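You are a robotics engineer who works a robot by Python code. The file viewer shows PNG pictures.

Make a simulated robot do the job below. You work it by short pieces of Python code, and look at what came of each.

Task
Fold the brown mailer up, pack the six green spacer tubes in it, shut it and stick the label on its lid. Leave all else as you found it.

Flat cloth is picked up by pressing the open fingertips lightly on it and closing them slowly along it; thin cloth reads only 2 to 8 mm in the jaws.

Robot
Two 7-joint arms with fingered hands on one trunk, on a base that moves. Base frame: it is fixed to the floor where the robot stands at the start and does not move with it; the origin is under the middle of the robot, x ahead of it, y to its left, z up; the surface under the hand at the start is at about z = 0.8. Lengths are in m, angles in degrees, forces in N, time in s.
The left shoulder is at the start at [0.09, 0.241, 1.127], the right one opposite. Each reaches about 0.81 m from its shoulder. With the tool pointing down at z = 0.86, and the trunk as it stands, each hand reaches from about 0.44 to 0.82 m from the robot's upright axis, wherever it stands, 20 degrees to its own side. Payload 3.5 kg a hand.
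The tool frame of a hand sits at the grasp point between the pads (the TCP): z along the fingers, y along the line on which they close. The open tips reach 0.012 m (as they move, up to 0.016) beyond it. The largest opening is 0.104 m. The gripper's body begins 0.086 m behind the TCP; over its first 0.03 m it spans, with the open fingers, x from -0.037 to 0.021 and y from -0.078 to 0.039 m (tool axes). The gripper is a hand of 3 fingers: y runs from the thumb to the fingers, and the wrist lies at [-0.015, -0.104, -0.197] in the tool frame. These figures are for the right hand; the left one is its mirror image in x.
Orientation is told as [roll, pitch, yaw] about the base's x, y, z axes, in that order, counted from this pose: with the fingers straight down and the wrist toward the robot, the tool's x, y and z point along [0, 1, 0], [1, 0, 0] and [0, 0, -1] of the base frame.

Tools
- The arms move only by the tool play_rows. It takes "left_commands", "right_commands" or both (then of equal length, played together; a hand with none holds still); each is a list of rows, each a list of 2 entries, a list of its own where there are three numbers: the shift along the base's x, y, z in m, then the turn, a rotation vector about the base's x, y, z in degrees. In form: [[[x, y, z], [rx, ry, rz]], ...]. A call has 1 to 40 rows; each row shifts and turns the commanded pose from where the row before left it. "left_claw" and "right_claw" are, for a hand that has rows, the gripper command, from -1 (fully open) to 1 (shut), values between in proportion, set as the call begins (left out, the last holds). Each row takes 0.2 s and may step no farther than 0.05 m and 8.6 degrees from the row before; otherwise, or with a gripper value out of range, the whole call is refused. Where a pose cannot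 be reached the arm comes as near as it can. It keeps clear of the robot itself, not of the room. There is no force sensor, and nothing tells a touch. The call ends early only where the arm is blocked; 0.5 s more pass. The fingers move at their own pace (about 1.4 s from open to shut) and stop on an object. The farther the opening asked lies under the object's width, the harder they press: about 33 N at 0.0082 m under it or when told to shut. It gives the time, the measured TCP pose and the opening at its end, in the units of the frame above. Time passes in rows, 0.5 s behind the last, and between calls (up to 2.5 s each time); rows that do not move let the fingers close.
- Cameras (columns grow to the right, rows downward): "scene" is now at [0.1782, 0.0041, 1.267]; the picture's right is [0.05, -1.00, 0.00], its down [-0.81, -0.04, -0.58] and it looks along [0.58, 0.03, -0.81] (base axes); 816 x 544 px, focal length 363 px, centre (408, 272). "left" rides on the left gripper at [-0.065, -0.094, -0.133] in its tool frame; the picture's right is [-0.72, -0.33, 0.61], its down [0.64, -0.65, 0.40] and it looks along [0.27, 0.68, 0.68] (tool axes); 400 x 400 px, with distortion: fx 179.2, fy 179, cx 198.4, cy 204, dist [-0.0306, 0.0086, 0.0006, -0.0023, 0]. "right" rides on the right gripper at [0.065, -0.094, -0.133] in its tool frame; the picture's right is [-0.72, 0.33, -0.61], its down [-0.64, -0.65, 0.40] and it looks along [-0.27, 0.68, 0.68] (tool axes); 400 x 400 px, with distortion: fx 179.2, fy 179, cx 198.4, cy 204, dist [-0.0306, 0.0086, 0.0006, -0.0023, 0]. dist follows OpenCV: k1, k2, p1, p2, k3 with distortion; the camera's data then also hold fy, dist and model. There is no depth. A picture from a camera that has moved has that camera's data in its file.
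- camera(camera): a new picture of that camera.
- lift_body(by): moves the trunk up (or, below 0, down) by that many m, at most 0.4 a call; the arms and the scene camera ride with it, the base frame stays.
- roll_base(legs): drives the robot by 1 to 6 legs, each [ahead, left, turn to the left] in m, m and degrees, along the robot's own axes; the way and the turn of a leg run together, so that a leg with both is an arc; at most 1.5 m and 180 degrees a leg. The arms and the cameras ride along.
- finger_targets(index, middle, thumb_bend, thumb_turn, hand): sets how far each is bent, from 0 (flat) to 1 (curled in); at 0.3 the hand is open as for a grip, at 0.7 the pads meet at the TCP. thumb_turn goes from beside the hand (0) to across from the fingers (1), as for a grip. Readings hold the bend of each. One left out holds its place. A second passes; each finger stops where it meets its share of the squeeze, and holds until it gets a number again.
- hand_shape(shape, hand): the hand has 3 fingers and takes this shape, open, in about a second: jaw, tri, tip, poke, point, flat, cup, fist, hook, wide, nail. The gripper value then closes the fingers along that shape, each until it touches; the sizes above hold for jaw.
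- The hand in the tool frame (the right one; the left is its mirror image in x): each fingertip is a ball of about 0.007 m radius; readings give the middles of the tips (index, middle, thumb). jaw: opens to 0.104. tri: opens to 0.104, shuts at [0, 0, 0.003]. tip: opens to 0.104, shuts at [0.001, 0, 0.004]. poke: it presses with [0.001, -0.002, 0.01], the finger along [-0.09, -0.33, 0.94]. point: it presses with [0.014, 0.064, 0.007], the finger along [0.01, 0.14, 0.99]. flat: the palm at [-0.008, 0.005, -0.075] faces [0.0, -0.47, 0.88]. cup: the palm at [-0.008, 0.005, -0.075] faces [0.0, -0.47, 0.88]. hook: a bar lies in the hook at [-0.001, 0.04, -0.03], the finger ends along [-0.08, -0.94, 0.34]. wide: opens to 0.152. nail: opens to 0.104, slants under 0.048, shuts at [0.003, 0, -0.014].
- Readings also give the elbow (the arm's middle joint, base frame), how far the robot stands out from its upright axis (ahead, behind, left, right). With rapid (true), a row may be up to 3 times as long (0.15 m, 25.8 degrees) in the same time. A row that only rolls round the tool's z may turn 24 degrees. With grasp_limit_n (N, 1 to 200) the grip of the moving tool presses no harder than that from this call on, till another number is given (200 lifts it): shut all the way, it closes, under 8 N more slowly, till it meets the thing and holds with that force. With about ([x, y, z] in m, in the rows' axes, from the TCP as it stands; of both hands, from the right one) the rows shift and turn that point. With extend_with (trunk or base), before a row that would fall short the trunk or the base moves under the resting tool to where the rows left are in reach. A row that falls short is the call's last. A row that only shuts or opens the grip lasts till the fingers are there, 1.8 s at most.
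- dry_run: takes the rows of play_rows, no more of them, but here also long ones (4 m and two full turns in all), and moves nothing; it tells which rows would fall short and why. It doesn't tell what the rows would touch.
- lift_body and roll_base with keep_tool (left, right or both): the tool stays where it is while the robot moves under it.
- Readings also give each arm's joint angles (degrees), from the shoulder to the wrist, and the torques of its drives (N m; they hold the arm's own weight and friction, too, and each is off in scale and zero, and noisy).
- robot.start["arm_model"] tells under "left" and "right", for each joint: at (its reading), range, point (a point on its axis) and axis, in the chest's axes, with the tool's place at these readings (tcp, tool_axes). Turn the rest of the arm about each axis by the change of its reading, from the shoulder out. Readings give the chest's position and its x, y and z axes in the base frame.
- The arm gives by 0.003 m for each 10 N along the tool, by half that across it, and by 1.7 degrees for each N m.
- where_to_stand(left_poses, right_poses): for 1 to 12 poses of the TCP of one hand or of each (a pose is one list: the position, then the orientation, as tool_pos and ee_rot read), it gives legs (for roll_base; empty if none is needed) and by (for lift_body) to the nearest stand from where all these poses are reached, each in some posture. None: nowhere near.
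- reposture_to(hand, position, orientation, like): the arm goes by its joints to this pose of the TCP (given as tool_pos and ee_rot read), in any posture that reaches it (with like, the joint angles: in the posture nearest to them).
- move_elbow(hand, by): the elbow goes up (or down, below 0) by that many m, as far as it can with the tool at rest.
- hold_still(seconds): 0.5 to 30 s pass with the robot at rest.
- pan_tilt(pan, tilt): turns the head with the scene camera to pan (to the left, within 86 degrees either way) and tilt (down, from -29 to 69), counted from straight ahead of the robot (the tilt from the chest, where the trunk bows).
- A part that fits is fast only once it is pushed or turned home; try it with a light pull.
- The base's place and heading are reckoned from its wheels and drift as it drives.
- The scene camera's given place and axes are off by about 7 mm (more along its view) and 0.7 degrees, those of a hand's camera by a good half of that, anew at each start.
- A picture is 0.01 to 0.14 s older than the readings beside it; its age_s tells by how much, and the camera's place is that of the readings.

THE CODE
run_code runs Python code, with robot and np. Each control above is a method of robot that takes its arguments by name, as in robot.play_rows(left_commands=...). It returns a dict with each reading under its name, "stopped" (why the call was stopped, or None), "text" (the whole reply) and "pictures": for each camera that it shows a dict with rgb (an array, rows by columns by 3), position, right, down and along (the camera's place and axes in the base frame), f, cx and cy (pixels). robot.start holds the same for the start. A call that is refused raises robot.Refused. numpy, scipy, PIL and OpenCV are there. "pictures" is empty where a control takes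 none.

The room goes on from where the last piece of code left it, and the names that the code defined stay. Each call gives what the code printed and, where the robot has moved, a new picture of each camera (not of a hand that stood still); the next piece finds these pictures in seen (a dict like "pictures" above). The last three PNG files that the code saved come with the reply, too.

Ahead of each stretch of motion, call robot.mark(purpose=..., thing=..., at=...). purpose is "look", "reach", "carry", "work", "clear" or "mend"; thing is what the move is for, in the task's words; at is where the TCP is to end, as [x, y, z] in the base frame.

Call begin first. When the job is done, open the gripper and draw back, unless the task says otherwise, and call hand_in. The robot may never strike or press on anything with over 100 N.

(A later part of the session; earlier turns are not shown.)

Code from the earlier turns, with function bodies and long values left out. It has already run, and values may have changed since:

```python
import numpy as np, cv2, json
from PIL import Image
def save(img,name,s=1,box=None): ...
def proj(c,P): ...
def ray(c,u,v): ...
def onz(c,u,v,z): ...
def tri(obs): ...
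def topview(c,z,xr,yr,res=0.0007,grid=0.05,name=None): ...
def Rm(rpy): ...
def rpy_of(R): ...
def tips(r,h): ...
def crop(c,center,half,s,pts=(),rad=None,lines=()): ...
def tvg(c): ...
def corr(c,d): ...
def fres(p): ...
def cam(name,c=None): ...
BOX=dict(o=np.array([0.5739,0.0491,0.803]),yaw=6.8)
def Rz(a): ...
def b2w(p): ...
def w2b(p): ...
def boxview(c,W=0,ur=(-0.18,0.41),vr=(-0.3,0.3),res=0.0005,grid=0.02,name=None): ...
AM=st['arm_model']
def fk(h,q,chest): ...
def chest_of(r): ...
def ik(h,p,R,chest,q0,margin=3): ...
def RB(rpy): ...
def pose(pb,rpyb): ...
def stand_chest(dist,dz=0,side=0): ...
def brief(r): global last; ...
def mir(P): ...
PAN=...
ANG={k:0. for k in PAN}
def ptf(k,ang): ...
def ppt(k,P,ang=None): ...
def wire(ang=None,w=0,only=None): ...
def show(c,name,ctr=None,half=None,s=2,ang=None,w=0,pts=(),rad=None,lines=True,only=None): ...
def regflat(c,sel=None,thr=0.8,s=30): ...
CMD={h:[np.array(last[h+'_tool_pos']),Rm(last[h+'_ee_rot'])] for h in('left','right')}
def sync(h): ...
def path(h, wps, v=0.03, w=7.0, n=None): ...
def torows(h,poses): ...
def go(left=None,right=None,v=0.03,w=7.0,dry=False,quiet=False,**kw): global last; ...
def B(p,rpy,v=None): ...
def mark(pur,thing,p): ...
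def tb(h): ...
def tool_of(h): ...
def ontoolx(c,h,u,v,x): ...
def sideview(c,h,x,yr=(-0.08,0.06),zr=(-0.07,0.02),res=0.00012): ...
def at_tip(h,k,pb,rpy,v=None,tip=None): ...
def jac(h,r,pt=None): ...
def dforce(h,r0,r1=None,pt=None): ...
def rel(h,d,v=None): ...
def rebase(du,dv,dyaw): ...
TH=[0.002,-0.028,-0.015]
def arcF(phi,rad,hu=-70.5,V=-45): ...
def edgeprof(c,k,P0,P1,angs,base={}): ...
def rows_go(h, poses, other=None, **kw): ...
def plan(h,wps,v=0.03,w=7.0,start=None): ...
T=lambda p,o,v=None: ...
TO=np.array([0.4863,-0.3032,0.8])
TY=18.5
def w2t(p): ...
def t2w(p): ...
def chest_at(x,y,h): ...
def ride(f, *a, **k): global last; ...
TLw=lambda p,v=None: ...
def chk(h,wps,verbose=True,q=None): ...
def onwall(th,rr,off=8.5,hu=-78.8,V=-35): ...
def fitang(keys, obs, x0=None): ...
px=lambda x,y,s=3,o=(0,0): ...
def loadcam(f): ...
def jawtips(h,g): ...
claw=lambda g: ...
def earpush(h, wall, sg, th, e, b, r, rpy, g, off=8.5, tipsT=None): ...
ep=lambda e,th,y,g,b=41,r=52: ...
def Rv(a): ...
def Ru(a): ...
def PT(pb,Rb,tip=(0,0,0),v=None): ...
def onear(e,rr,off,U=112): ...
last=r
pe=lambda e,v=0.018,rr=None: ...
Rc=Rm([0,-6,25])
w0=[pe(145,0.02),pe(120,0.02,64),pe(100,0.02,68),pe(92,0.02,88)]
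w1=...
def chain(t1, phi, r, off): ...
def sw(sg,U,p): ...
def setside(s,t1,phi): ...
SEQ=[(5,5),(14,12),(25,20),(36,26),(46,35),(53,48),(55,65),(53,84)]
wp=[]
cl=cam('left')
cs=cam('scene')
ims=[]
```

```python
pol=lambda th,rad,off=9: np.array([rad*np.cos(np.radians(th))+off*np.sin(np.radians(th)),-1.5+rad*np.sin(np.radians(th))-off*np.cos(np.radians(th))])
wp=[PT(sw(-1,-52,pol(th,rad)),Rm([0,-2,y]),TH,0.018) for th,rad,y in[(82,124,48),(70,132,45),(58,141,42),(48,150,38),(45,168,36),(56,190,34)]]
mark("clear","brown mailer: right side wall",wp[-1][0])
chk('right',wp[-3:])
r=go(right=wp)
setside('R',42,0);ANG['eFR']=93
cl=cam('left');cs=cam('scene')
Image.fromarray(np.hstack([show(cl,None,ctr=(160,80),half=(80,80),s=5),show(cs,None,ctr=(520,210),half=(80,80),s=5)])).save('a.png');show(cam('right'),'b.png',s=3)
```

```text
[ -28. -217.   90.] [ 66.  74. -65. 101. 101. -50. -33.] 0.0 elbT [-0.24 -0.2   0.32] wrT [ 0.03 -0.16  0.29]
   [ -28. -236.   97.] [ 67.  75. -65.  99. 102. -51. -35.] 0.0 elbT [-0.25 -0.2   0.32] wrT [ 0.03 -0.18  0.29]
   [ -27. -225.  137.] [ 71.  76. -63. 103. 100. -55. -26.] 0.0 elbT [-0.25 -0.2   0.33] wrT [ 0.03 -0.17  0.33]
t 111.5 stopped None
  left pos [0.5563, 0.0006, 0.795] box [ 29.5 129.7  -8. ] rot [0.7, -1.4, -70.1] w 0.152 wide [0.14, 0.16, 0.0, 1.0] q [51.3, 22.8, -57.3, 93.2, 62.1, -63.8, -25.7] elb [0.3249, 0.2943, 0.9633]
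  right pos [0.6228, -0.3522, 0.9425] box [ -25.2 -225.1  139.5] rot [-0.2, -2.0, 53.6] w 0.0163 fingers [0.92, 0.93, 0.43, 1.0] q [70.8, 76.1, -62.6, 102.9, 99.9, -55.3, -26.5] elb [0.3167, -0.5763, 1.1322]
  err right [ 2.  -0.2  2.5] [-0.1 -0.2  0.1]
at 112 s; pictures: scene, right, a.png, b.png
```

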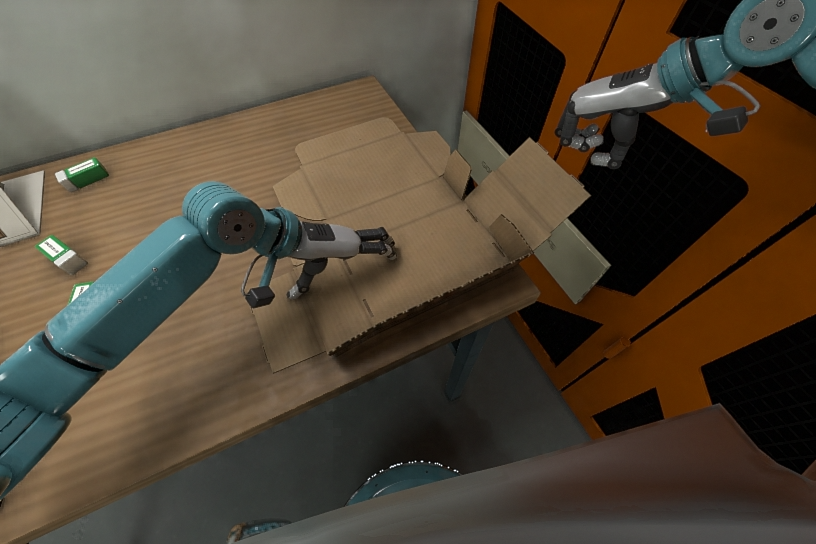

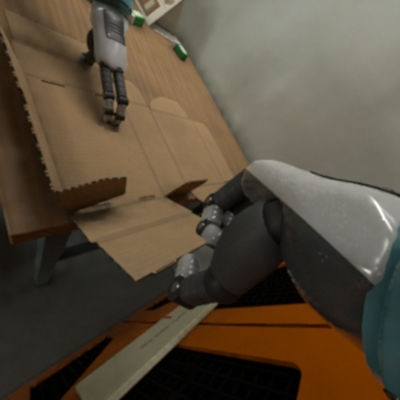

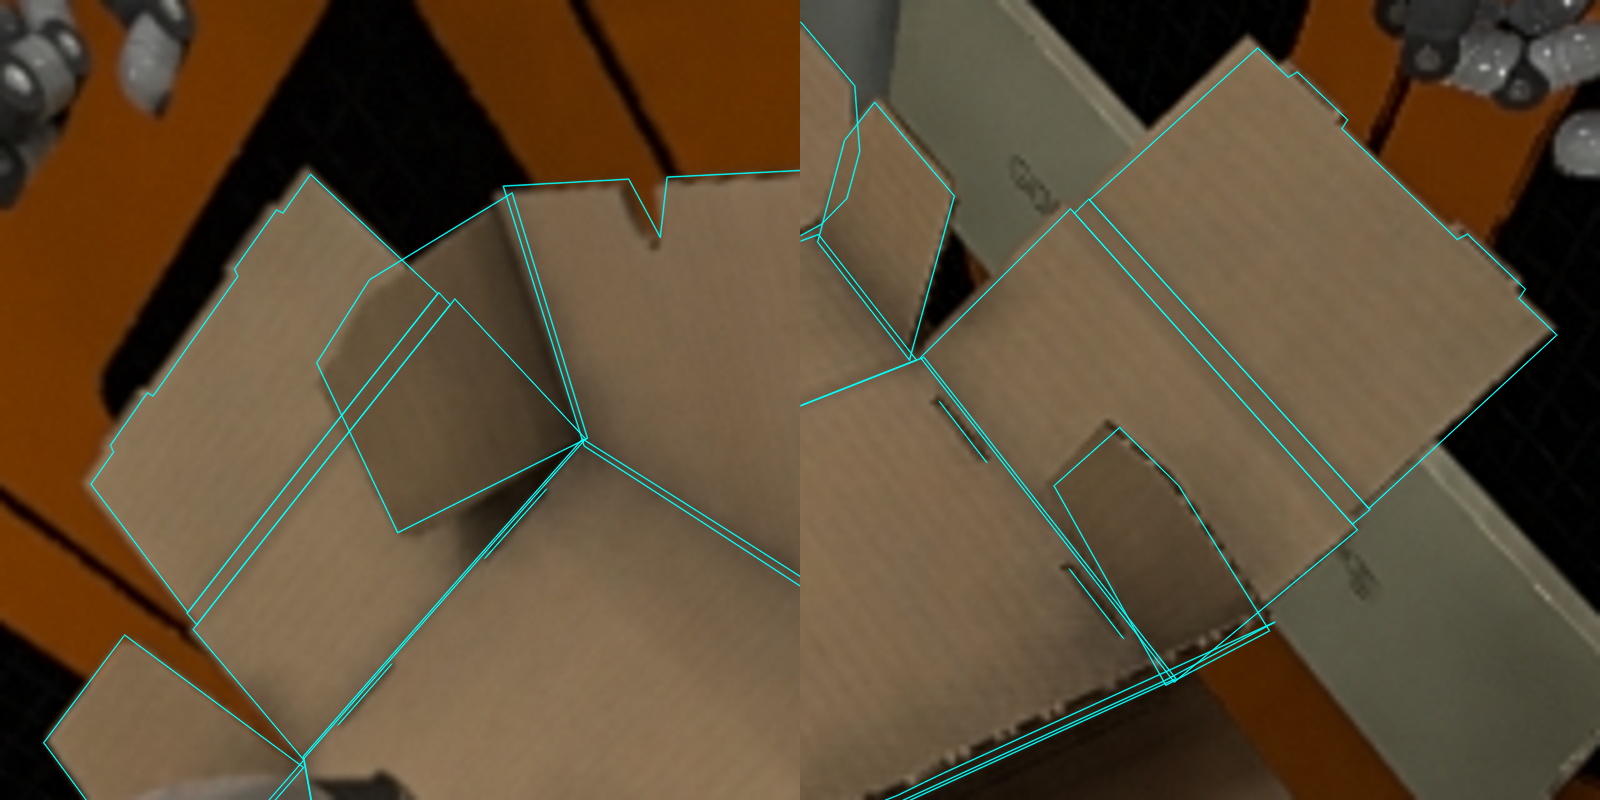

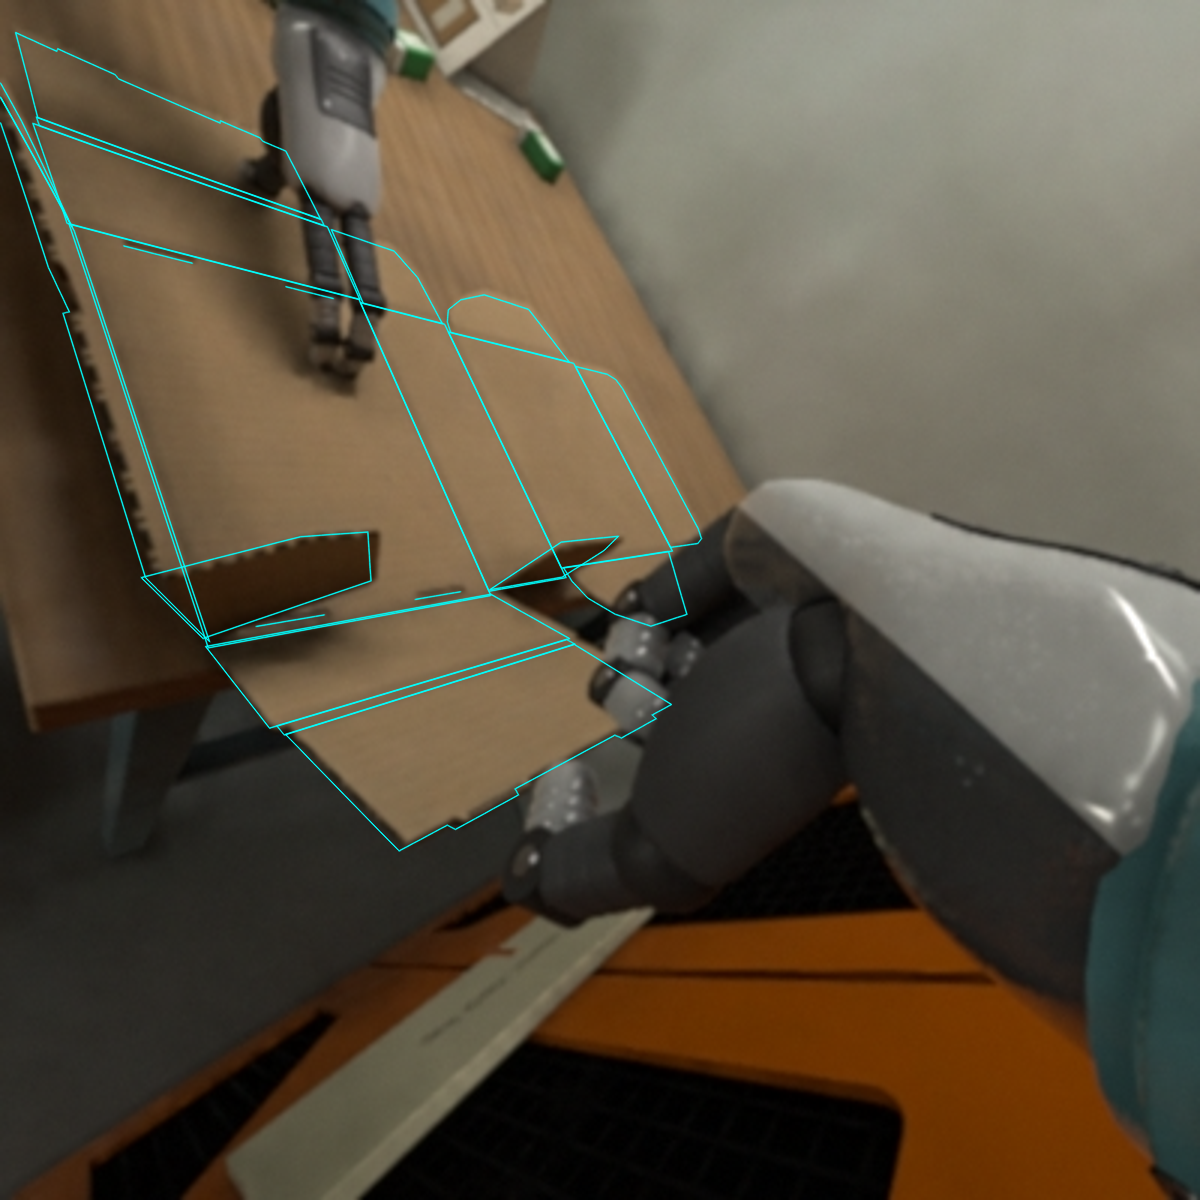

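```python
setside('R',43,0)
sync('left');CMD['left'][0]=CMD['left'][0]+[0,0,-0.014]
mark("clear","brown mailer",b2w([0.03,0.13,0.11]))
r=go(left=[rel('left',[0,0,30],0.02),rel('left',[20,0,135])],quiet=True);sync('left')
mark("reach","brown mailer: front wall",b2w([-0.096,-0.06,0.043]))
r=ride(robot.roll_base,legs=[[-0.1035,-0.0204,13.3]])
r=robot.pan_tilt(pan=-10,tilt=55);last=r
cs=cam('scene')
for i in range(2):
    g=regflat(cs,s=30,thr=0.7);print(g);rebase(g['du'],g['dv'],g['yaw'])
print(BOX,w2t(BOX['o']))
im=crop(cs,(408,272),(408,272),2,lines=wire()+[(t2w([0,0,0]),t2w([0.67,0,0])),(t2w([0,0,0]),t2w([0,0.6,0]))]);Image.fromarray(im).save('a.png')
```

```text
t 114.7 stopped None
  left pos [0.4453, 0.0752, 0.9181] box [-50.3 237.  115.1] rot [0.1, 0.1, -56.9] w 0.1521 wide [0.14, 0.16, 0.0, 1.0] q [64.0, 22.5, -51.7, 98.6, 70.0, -78.9, -17.5] elb [0.1824, 0.3094, 1.014]
  right pos [0.5784, -0.2651, 0.9421] box [ -38.1 -128.2  139.1] rot [-0.1, -2.1, 66.8] w 0.0163 fingers [0.92, 0.93, 0.43, 1.0] q [70.8, 76.0, -62.6, 102.9, 99.9, -55.3, -26.6] elb [0.3325, -0.5507, 1.1316]
[-0.0056, -0.1131, 20.1]
{'n': 11, 'du': np.float64(2.1), 'dv': np.float64(-1.1), 'yaw': np.float64(0.26), 'scale': np.float64(0.9987)}
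{'n': 10, 'du': np.float64(-0.6), 'dv': np.float64(0.0), 'yaw': np.float64(-0.07), 'scale': np.float64(1.0001)}
{'o': array([ 0.57343073, -0.13209705,  0.803     ]), 'yaw': np.float64(19.640000000000004)} [0.13691989 0.13461399 0.003     ]
at 116 s; pictures: scene, right, left, a.png
```

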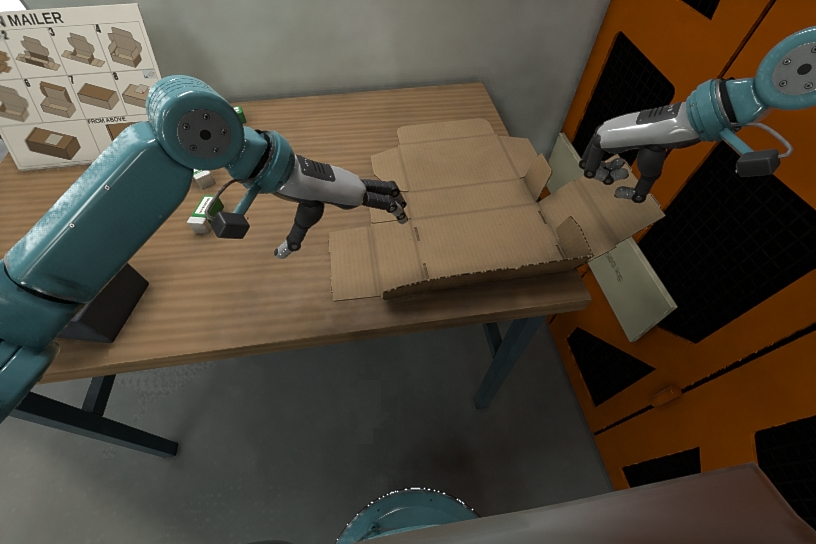

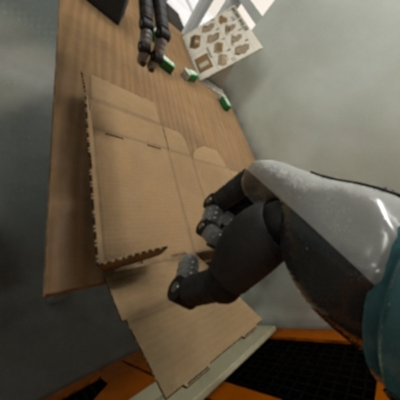

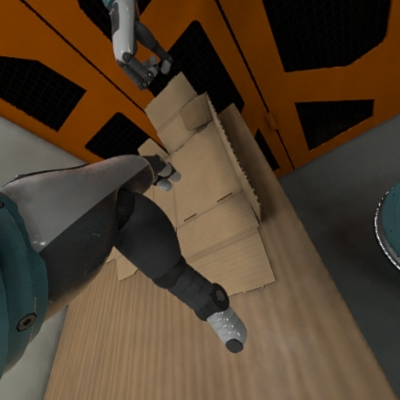

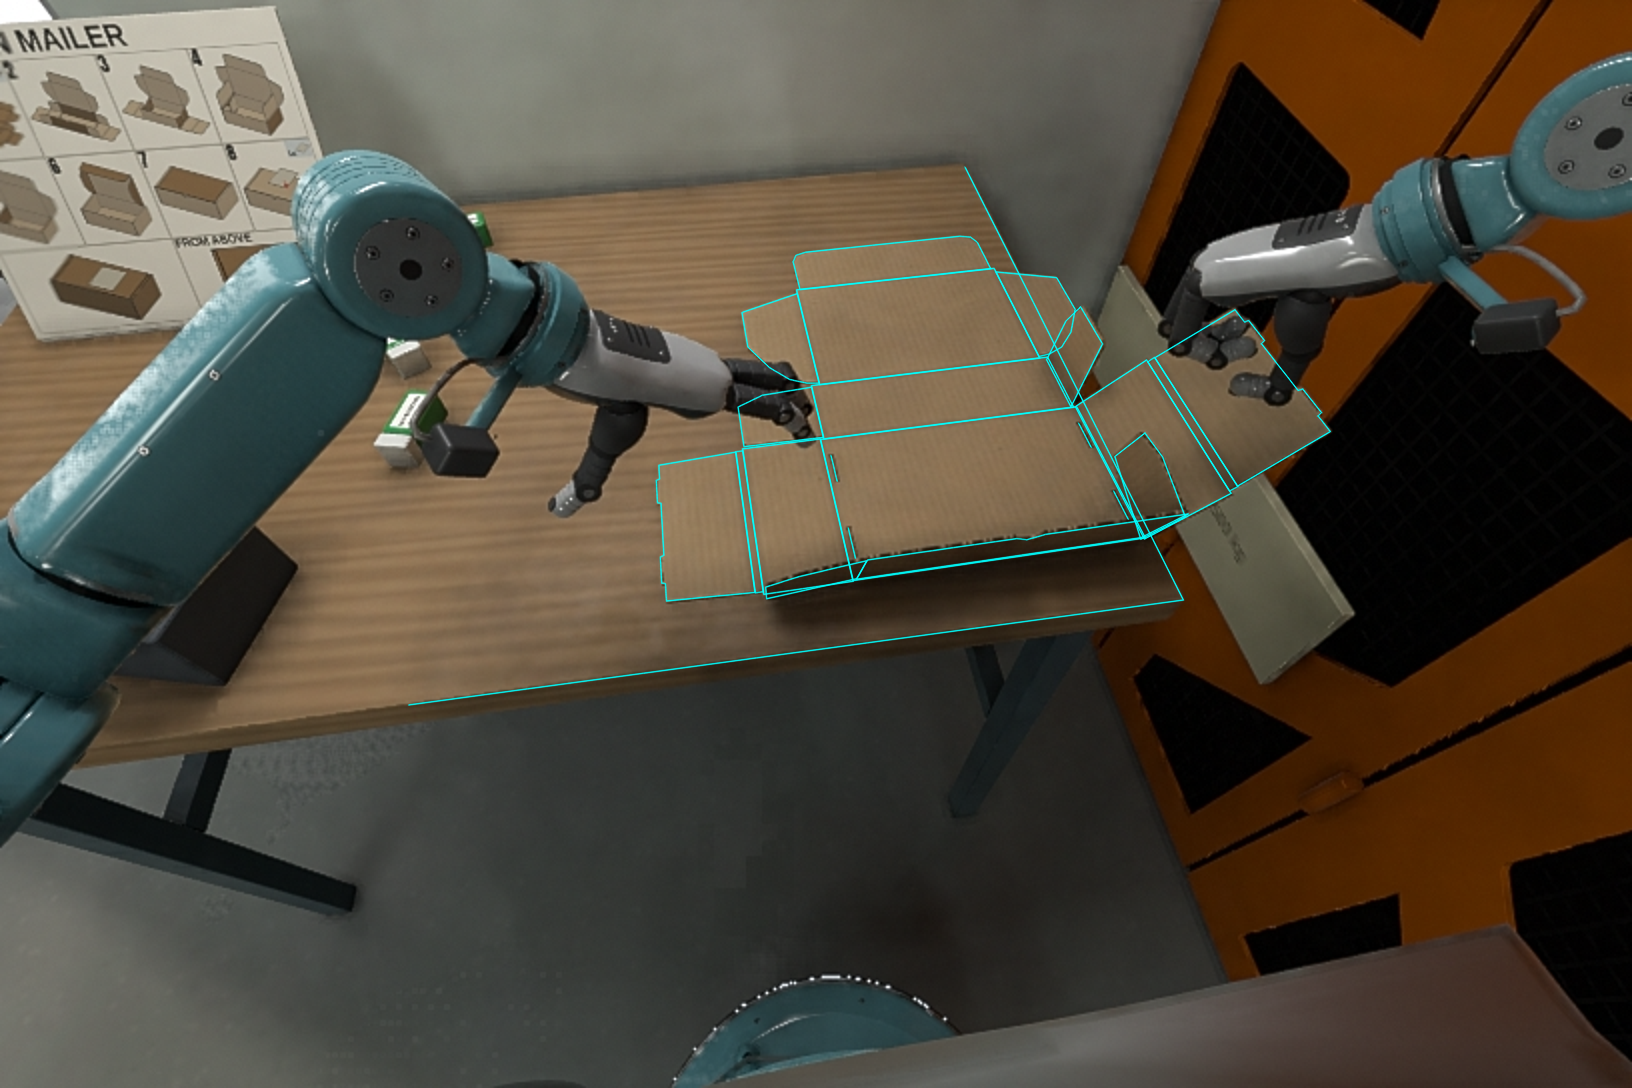

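```python
print(PAN)
c=cam('scene');save(c['rgb'],'s.png') if False else None
```

```text
{'base': ([(-78.8, -125.5), (-78.8, 125.5), (78.8, 125.5), (78.8, -125.5)], None, None, None), 'F': ([(-78.8, -122.3), (-151.7, -122.3), (-151.7, -11), (-142, 0), (-151.7, 11), (-151.7, 122.3), (-78.8, 122.3)], 'base', (-78.8, 0), (0, 1)), 'B': ([(78.8, -122.3), (151.7, -122.3), (151.7, 122.3), (78.8, 122.3)], 'base', (78.8, 0), (0, -1)), 'lid': ([(151.7, -114), (305.7, -114), (305.7, 114), (151.7, 114)], 'B', (151.7, 0), (0, -1)), 'tuck': ([(305.7, -110), (358, -110), (370, -105), (374, -93), (374, 93), (370, 105), (358, 110), (305.7, 110)], 'lid', (305.7, 0), (0, -1)), 'eBL': ([(81, 122.3), (149.5, 122.3), (146.5, 172), (134.5, 197), (82, 197)], 'B', (0, 122.3), (1, 0)), 'eFL': ([(-81, 122.3), (-149.5, 122.3), (-146.5, 172), (-134.5, 197), (-82, 197)], 'F', (0, 122.3), (1, 0)), 'dL': ([(154, 114), (156, 126), (164, 142), (185, 160), (220, 178), (277, 178), (299, 114)], 'lid', (0, 114), (1, 0)), 'oL': ([(-79.5, 125.5), (-79.5, 198.6), (79.5, 198.6), (79.5, 125.5)], 'base', (0, 125.5), (1, 0)), 'sL': ([(-77, 198.6), (-77, 205.2), (77, 205.2), (77, 198.6)], 'oL', (0, 198.6), (1, 0)), 'iL': ([(-76.5, 205.2), (-72.5, 276), (-56, 276), (-55, 279), (-29, 279), (-28, 276), (28, 276), (29, 279), (55, 279), (56, 276), (72.5, 276), (76.5, 205.2)], 'sL', (0, 205.2), (1, 0)), 'eBR': ([(81, -122.3), (149.5, -122.3), (146.5, -172), (134.5, -197), (82, -197)], 'B', (0, -122.3), (-1, 0)), 'eFR': ([(-81, -122.3), (-149.5, -122.3), (-146.5, -172), (-134.5, -197), (-82, -197)], 'F', (0, -122.3), (-1, 0)), 'dR': ([(154, -114), (156, -126), (164, -142), (185, -160), (220, -178), (277, -178), (299, -114)], 'lid', (0, -114), (-1, 0)), 'oR': ([(-79.5, -125.5), (-79.5, -198.6), (79.5, -198.6), (79.5, -125.5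)], 'base', (0, -125.5), (-1, 0)), 'sR': ([(-77, -198.6), (-77, -205.2), (77, -205.2), (77, -198.6)], 'oR', (0, -198.6), (-1, 0)), 'iR': ([(-76.5, -205.2), (-72.5, -276), (-56, -276), (-55, -279), (-29, -279), (-28, -276), (28, -276), (29, -279), (55, -279), (56, -276), (72.5, -276), (76.5, -205.2)], 'sR', (0, -205.2), (-1, 0))}
at 116 s; pictures: none, as the robot has not moved
```

```python
c=cam('scene');show(c,'s.png',s=2)
cl=cam('left');cr=cam('right')
Image.fromarray(np.hstack([show(cl,None,s=2),show(cr,None,s=2)])).save('h.png')
print(last['text'][:3000])
```

```text
t: 115.8
left_tool_pos: [0.4452, 0.0751, 0.9178]
left_ee_rot: [0.0, 0.1, -56.9]
left_gripper_width: 0.1521
left_shape: wide
left_bend: [0.14, 0.16, 0.0, 1.0]
left_fingertips: [[-0.0058, 0.0822, -0.0149], [0.011, 0.0825, -0.0128], [-0.0003, -0.0834, -0.0152]]
left_joint angles: [64.0, 22.5, -51.7, 98.6, 70.0, -78.9, -17.5]
left_joint torques: [9.77, 0.12, 4.97, 2.17, 0.21, 0.33, 0.13]
left_elbow: [0.1824, 0.3094, 1.014]
right_tool_pos: [0.5783, -0.2651, 0.9416]
right_ee_rot: [0.0, -2.1, 66.8]
right_gripper_width: 0.0163
right_shape: fingers
right_bend: [0.92, 0.93, 0.43, 1.0]
right_fingertips: [[0.0044, -0.0149, -0.0437], [-0.0086, -0.0034, -0.0462], [0.0007, -0.0275, -0.0146]]
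right_joint angles: [70.8, 76.0, -62.6, 102.9, 99.9, -55.3, -26.6]
right_joint torques: [6.65, 4.13, 4.47, 0.83, 0.42, 0.65, 0.1]
right_elbow: [0.332, -0.5496, 1.1317]
trunk travel left (down, up): [-0.263, 0.491]
robot x, y, heading: [-0.0061, -0.1133, 20.2]
stands out: [0.541, 0.24, 0.408, 0.593]
chest position: [0.0469, -0.0949, 1.169]
chest axes: [[0.9274, 0.3387, -0.1587], [-0.343, 0.9393, 0.0], [0.1491, 0.0544, 0.9873]]
head pan, tilt: [-10.1, 55.0]
at 116 s; pictures: s.png, h.png
```

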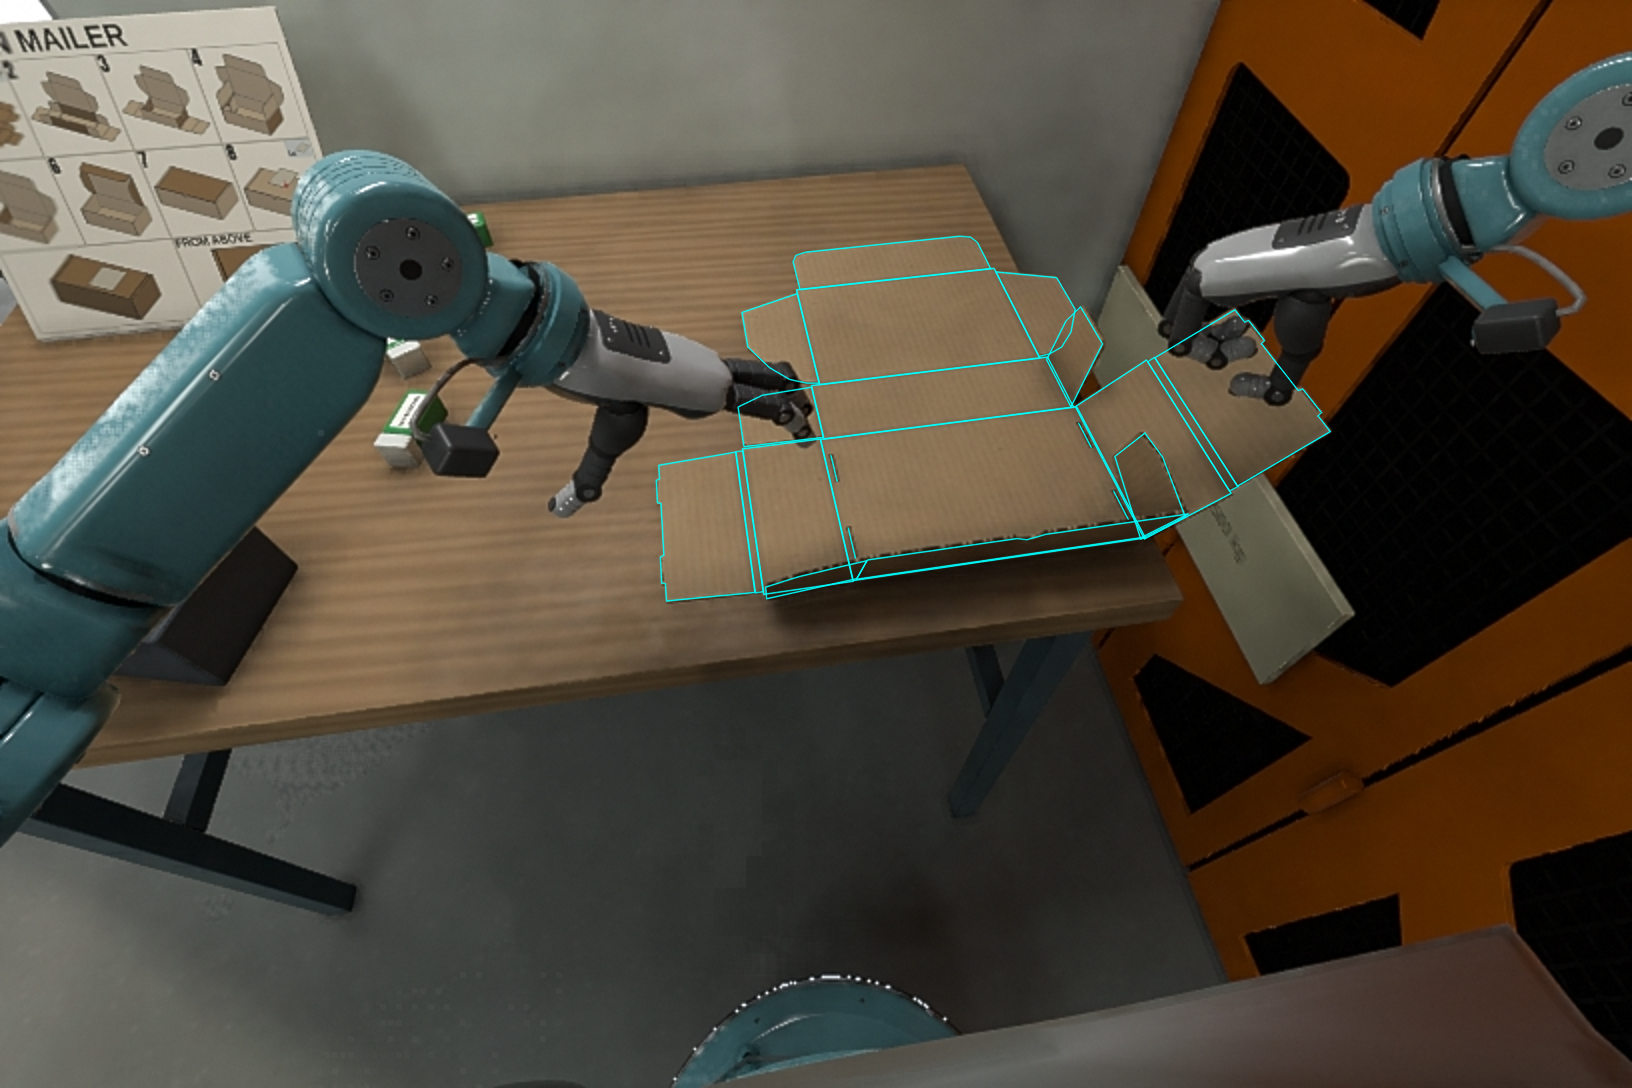

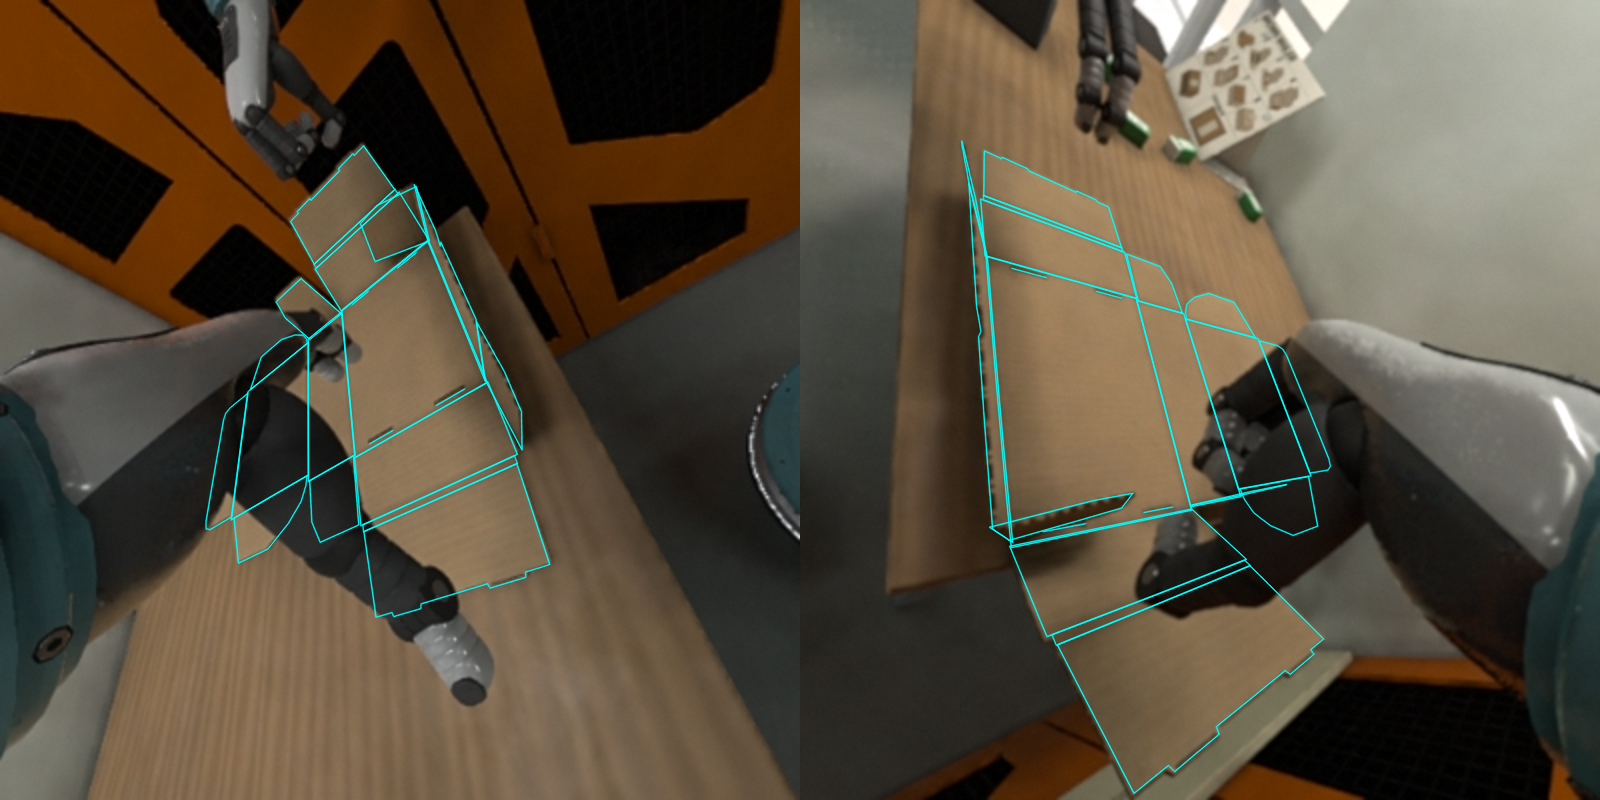

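```python
BOX0=dict(BOX)
def setbox(X,Y,d): BOX['o']=t2w([X,Y,0]);BOX['o'][2]=0.803;BOX['yaw']=TY+d
def Rt(yaw,pitch=0,tiltU=0):
    # yaw/pitch as usual, then lean the top of the hand toward -U by tiltU
    return Rv(-tiltU)@Rm([0,pitch,yaw])
def chk2(h,wps,q=None,pr=True):
    ch=chest_of(last);q=np.array(last[h+'_joint angles']) if q is None else q;out=[]
    for x in wps:
        q,e=ik(h,x[0],x[1],ch,q,margin=1);pts=fk(h,q,ch)[2];out.append(round(e,1))
        if pr: print('   ',h[0],(w2b(x[0])*1000).round(),q.round(),round(e,1),'elb',w2t(pts[3]).round(2))
    return out
print(AM['right']['range'],AM['left']['range'],TO)
for X,Y,d in[(0.075,0.24,7),(0.075,0.29,7),(0.075,0.33,7)]:
    setbox(X,Y,d);print(X,Y,d)
    Rs=[PT((-88,-85,46),Rt(0,-10)),PT((127,-126,55),Rt(90,0,25)),PT((80,-118,72),Rt(75,0,25)),PT((36,-82,48),Rt(50,-15,10)),
        PT((0,-290,75),Rt(80,-15,10)),PT((0,-160,125),Rt(85,-20,10)),PT((0,-105,72),Rt(90,-20,10)),PT((0,-122,40),Rt(90,0,10))]
    Ls=[PT((-125,190,45),Rt(-25,-10)),PT((-88,83,45),Rt(-25,-10)),PT((20,78,-15),Rt(-80,0,0)),PT((95,190,45),Rt(-70,-25,0)),PT((62,70,45),Rt(-30,-25)),
        PT((-90,345,-20),Rt(-70,-15,0)),PT((-20,270,110),Rt(-80,-20,10)),PT((0,160,125),Rt(-85,-20,10)),PT((0,105,72),Rt(-90,-20,10)),PT((0,122,40),Rt(-90,0,10))]
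    chk2('right',Rs);chk2('left',Ls)
BOX.update(BOX0)
```

```text
[[-66.0, 170.0], [-23.0, 147.0], [-147.0, 147.0], [2.0, 144.0], [-164.0, 164.0], [-115.0, 115.0], [-172.0, 172.0]] [[-66.0, 170.0], [-23.0, 147.0], [-147.0, 147.0], [2.0, 144.0], [-164.0, 164.0], [-115.0, 115.0], [-172.0, 172.0]] [ 0.4863 -0.3032  0.8   ]
0.075 0.24 7
    r [-88. -85.  46.] [ 30.  58. -53. 143.   8. -78.  67.] 3.9 elb [-0.24 -0.14  0.2 ]
    r [ 127. -126.   55.] [ 60.  36. -42.  71.  86. -69. -89.] 0.0 elb [-0.11 -0.06  0.22]
    r [  80. -118.   72.] [ 48.  46. -37.  95.  81. -59. -64.] 0.0 elb [-0.16 -0.1   0.21]
    r [ 36. -82.  48.] [ 29.  47. -28. 106.  74. -44. -36.] 0.0 elb [-0.22 -0.11  0.17]
    r [   0. -290.   75.] [ 45.  51. -15.  62. 105. -95. -97.] 0.0 elb [-0.18 -0.13  0.22]
    r [  -0. -160.  125.] [ 42.  47. -16.  87. 107. -88. -78.] 0.0 elb [-0.18 -0.11  0.2 ]
    r [  -0. -105.   72.] [ 41.  41. -22.  87. 102. -85. -82.] 0.0 elb [-0.17 -0.09  0.18]
    r [  -0. -122.   40.] [ 42.  42. -29.  95.  83. -83. -71.] 0.0 elb [-0.17 -0.09  0.19]
    l [-125.  190.   45.] [  70.   34. -105.  143.    5.  -94.   90.] 12.4 elb [-0.11  0.73  0.23]
    l [-88.  83.  45.] [ 71.  16. -98. 126.  12. -94.  88.] 0.0 elb [-0.08  0.64  0.22]
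    l [ 20.  78. -15.] [ 66.  19. -77.  84.  69. -52. -16.] 0.0 elb [-0.09  0.65  0.21]
    l [ 95. 190.  45.] [ 52.  38. -53.  89.  94. -39. -46.] 0.0 elb [-0.16  0.75  0.19]
    l [62. 70. 45.] [ 29.   6. -44. 105.  -6. -58.  27.] 0.0 elb [-0.21  0.59  0.09]
    l [-90. 345. -20.] [ -8.  31.   8. 119.  76. -72. -58.] 0.0 elb [-0.39  0.73  0.11]
    l [-20. 270. 110.] [ 19.  30.  -2. 122.  78. -80. -49.] 0.0 elb [-0.27  0.73  0.11]
    l [ -0. 160. 125.] [ 34.  17. -18. 115.  65. -82. -42.] 0.0 elb [-0.19  0.66  0.11]
    l [ -0. 105.  72.] [ 34.  11. -26. 105.  61. -77. -51.] 0.0 elb [-0.19  0.63  0.1 ]
    l [  0. 122.  40.] [ 39.  10. -35. 104.  46. -87. -40.] 0.0 elb [-0.17  0.62  0.12]
0.075 0.29 7
    r [-88. -85.  46.] [ 31.  45. -56. 142.   2. -88.  63.] 0.0 elb [-0.22 -0.1   0.16]
    r [ 127. -126.   55.] [ 60.  31. -43.  73.  80. -68. -83.] 0.0 elb [-0.1  -0.03  0.21]
    r [  80. -118.   72.] [ 48.  39. -37.  97.  72. -61. -57.] 0.0 elb [-0.15 -0.07  0.19]
    r [ 36. -82.  48.] [ 29.  36. -27. 108.  61. -50. -30.] 0.0 elb [-0.21 -0.07  0.14]
    r [  -0. -290.   75.] [ 40.  46.  -9.  73.  99. -93. -89.] 0.0 elb [-0.18 -0.11  0.2 ]
    r [   0. -160.  125.] [ 41.  39. -13.  92.  98. -88. -71.] 0.0 elb [-0.17 -0.08  0.18]
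    r [   0. -105.   72.] [ 40.  32. -20.  90.  93. -85. -76.] 0.0 elb [-0.16 -0.05  0.16]
    r [   0. -122.   40.] [ 42.  34. -28.  97.  75. -86. -66.] 0.0 elb [-0.16 -0.06  0.16]
    l [-125.  190.   45.] [  90.   41. -125.  143.    8.  -78.  102.] 31.3 elb [-0.1   0.76  0.31]
    l [-88.  83.  45.] [  89.   21. -115.  133.   16.  -86.  105.] 0.0 elb [-0.06  0.67  0.3 ]
    l [ 20.  78. -15.] [ 74.  27. -89.  88.  79. -43. -17.] 0.0 elb [-0.09  0.7   0.25]
    l [ 95. 190.  45.] [ 55.  46. -59.  87. 109. -38. -57.] 0.0 elb [-0.17  0.78  0.22]
    l [62. 70. 45.] [  91.   27. -124.  110.  163.   57.  -62.] 24.3 elb [-0.07  0.7   0.31]
    l [-90. 345. -20.] [  86.   82. -123.  114.  155.  -18. -105.] 0.0 elb [-0.29  0.87  0.34]
    l [-20. 270. 110.] [ 108.   76. -122.  118.  143.  -24.  -85.] 0.0 elb [-0.25  0.87  0.37]
    l [ -0. 160. 125.] [ 112.   53. -125.  115.  145.  -13.  -76.] 0.0 elb [-0.15  0.81  0.39]
    l [ -0. 105.  72.] [ 100.   42. -119.  106.  144.  -12.  -80.] 0.0 elb [-0.1   0.77  0.36]
    l [  0. 122.  40.] [ 107.   32. -126.  107.   85.  -20.  -13.] 0.0 elb [-0.07  0.73  0.39]
0.075 0.33 7
    r [-88. -85.  46.] [ 35.  36. -62. 139.  -2. -94.  64.] 0.0 elb [-0.19 -0.06  0.14]
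    r [ 127. -126.   55.] [ 63.  28. -50.  73.  80. -63. -78.] 0.1 elb [-0.09 -0.02  0.22]
    r [  80. -118.   72.] [ 52.  36. -45.  97.  68. -57. -50.] 0.0 elb [-0.13 -0.06  0.19]
    r [ 36. -82.  48.] [ 33.  33. -34. 108.  54. -49. -22.] 0.0 elb [-0.19 -0.05  0.14]
    r [   0. -290.   75.] [ 39.  44. -11.  80.  98. -88. -83.] 0.0 elb [-0.19 -0.11  0.19]
    r [   0. -160.  125.] [ 42.  36. -17.  95.  95. -85. -67.] 0.0 elb [-0.16 -0.07  0.17]
    r [   0. -105.   72.] [ 41.  29. -24.  92.  90. -82. -72.] 0.0 elb [-0.16 -0.04  0.15]
    r [  -0. -122.   40.] [ 44.  30. -32.  97.  72. -84. -61.] 0.0 elb [-0.15 -0.04  0.16]
    l [-125.  190.   45.] [  81.   62. -116.  143.    4.  -59.   87.] 36.9 elb [-0.19  0.84  0.3 ]
    l [-88.  83.  45.] [  80.   34. -108.  137.   11.  -85.   94.] 0.0 elb [-0.09  0.73  0.27]
    l [ 20.  78. -15.] [ 68.  33. -80.  90.  79. -48. -24.] 0.0 elb [-0.11  0.73  0.23]
    l [ 95. 190.  45.] [ 50.  47. -50.  84. 111. -44. -63.] 0.0 elb [-0.18  0.79  0.21]
    l [62. 70. 45.] [ 109.   21. -146.  112.  163.   55.  -41.] 15.4 elb [-0.05  0.68  0.39]
    l [-90. 345. -20.] [  99.   84. -136.  108.  163.  -26. -113.] 0.0 elb [-0.3   0.88  0.34]
    l [-20. 270. 110.] [ 118.   79. -132.  114.  152.  -30.  -96.] 0.0 elb [-0.26  0.87  0.37]
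    l [ -0. 160. 125.] [ 115.   58. -129.  114.  156.  -19.  -90.] 0.0 elb [-0.17  0.83  0.4 ]
    l [ -0. 105.  72.] [ 102.   47. -122.  106.  157.  -16.  -94.] 0.0 elb [-0.12  0.79  0.36]
    l [  0. 122.  40.] [ 121.   28. -146.  108.  136.   -5.  -57.] 0.0 elb [-0.08  0.71  0.44]
at 116 s; pictures: none, as the robot has not moved
```

```python
pp=np.array([-96.0,-62,42.2]);Rp=Rt(0,-18)
w=[PT(pp+[-14,-8,58],Rt(8,-14),v=0.035),PT(pp,Rp,v=0.02)]
chk2('right',w)
mark('reach','brown mailer',w[-1][0])
brief(robot.hand_shape(shape='jaw',hand='right'))
r=go(right=w,right_claw=claw(44))
cr=cam('right');c=cam('scene')
Image.fromarray(np.hstack([show(cr,None,s=2),show(c,None,ctr=(-0.05,-0.06,0.04),half=(100,100),s=4)])).save('h.png')
print(tb('right'))
```

```text
r [-110.  -70.  100.] [ 51.  85. -66. 143.  19. -53.  73.] 0.0 elb [-0.27 -0.2   0.33]
    r [-96. -62.  42.] [ 42.  74. -70. 137.  -3. -62.  86.] 0.0 elb [-0.25 -0.18  0.28]
t 116.7 stopped None
  left pos [0.4452, 0.0752, 0.9178] box [-51.1 238.3 114.8] rot [0.0, 0.1, -56.9] w 0.1521 wide [0.14, 0.16, 0.0, 1.0] q [64.0, 22.5, -51.7, 98.6, 70.0, -78.9, -17.5] elb [0.1824, 0.3094, 1.014]
  right pos [0.5783, -0.265, 0.9416] box [ -40.1 -126.8  138.6] rot [0.0, -2.1, 66.8] w 0.0957 jaw [0.34, 0.34, 0.33, 0.97] q [70.8, 76.0, -62.6, 102.9, 99.9, -55.3, -26.6] elb [0.332, -0.5496, 1.1317]
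t 119.3 stopped None
  left pos [0.4452, 0.0752, 0.9178] box [-51.1 238.3 114.8] rot [0.0, 0.1, -56.9] w 0.1521 wide [0.14, 0.16, 0.0, 1.0] q [64.0, 22.5, -51.7, 98.6, 70.0, -78.9, -17.5] elb [0.1824, 0.3094, 1.014]
  right pos [0.5025, -0.2259, 0.8456] box [-98.3 -64.5  42.6] rot [-0.1, -18.3, 20.0] w 0.0427 jaw [0.53, 0.53, 0.54, 1.0] q [45.0, 75.1, -73.9, 137.1, -4.4, -61.4, 88.0] elb [0.3092, -0.5578, 1.0861]
  err right [-2.3 -2.5  0.4] [ 0.  -0.3  0.3]
[[ -69.9  -58.    47.4]
 [ -69.1  -74.9   48.1]
 [-125.3  -64.9   29.6]]
at 119 s; pictures: scene, right, h.png
```

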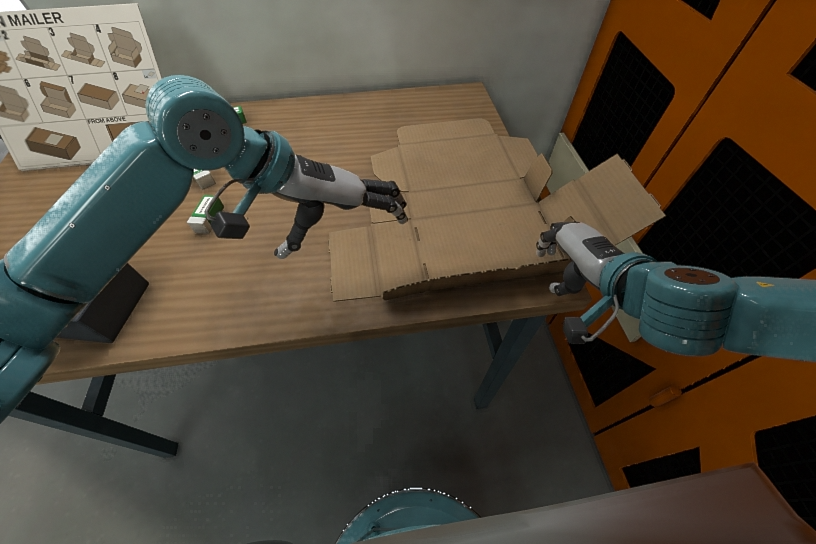

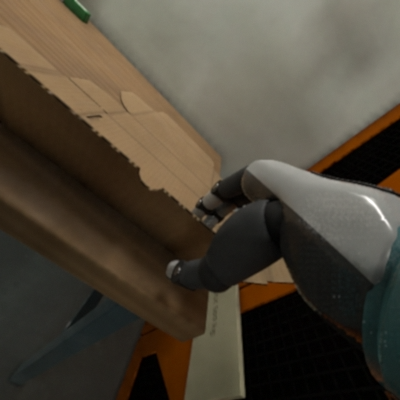

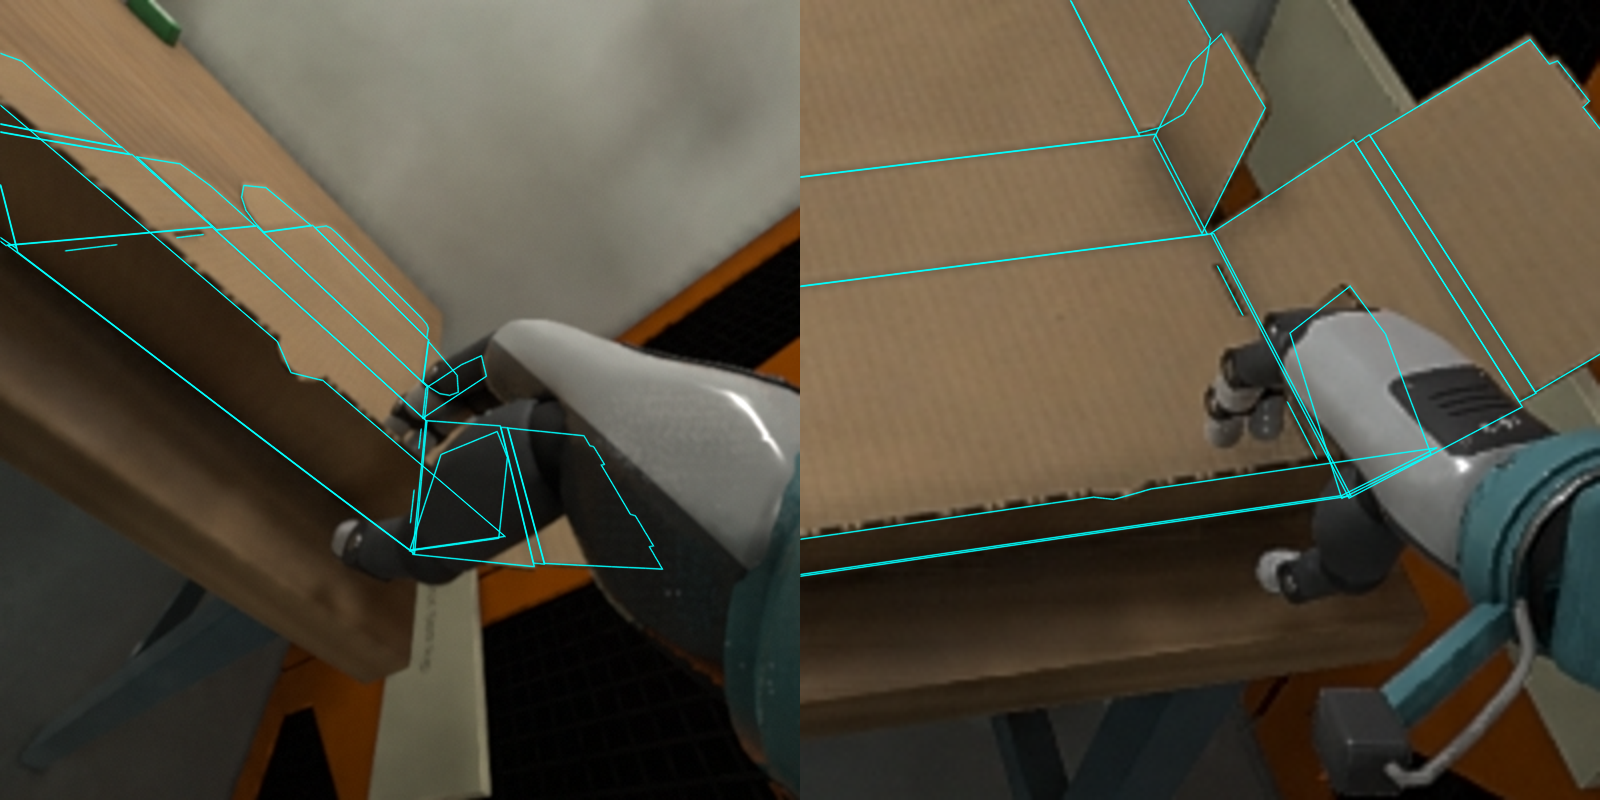

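```python
def hold_rel(h): return (w2b(CMD[h][0])*1000, Rz(BOX['yaw']).T@CMD[h][1])
def shut(h,n=1,**kw):
    r=robot.play_rows(**{h+'_commands':[[[0,0,0],[0,0,0]]]*n,h+'_claw':kw.pop('c',1)},**kw);brief(r);return r
pb,Rb=hold_rel('right')
setbox(0.088,0.25,10);BOX1=dict(BOX)
w=[PT(pb+[0,0,1],Rb,v=0.018)]
chk2('right',w)
BOX.update(BOX0)
mark('carry','brown mailer',w[-1][0])
r=shut('right',grasp_limit_n=20)
print(tb('right'))
if r['right_gripper_width']<0.006:
    r=go(right=w,w=2)
    BOX.update(BOX1)
c=cam('scene');show(c,'s.png',s=2)
```

```text
r [-96. -62.  43.] [ 45.  59. -78. 143.  -8. -76.  80.] 0.0 elb [-0.21 -0.14  0.22]
t 121.2 stopped None
  left pos [0.4452, 0.0752, 0.9177] box [-51.1 238.3 114.7] rot [0.0, 0.1, -56.9] w 0.1521 wide [0.14, 0.16, 0.0, 1.0] q [64.0, 22.5, -51.7, 98.6, 70.0, -78.9, -17.5] elb [0.1824, 0.3094, 1.014]
  right pos [0.5025, -0.226, 0.8459] box [-98.4 -64.6  42.9] rot [-0.1, -18.3, 20.0] w 0.0 jaw [0.68, 0.71, 0.7, 1.0] q [45.1, 75.1, -73.9, 137.1, -4.3, -61.4, 88.0] elb [0.3117, -0.5575, 1.0853]
[[ -93.4  -58.6   39.5]
 [ -92.3  -76.2   41.7]
 [-105.3  -65.2   35.9]]
t 123.1 stopped None
  left pos [0.4452, 0.0754, 0.9177] box [-51.  238.5 114.7] rot [0.0, 0.1, -56.9] w 0.1521 wide [0.14, 0.16, 0.0, 1.0] q [64.0, 22.4, -51.7, 98.6, 70.0, -78.9, -17.5] elb [0.1799, 0.3118, 1.0163]
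  right pos [0.4345, -0.1407, 0.8491] box [-133.7   38.6   46.1] rot [0.2, -17.9, 28.2] w 0.0 jaw [0.67, 0.71, 0.7, 1.0] q [45.3, 59.8, -78.7, 143.3, -8.2, -75.6, 80.8] elb [0.3329, -0.5072, 1.0274]
  err right [-1.8 -1.7  2.9] [ 0.1  0.2 -0.2]
at 123 s; pictures: scene, right, s.png
```

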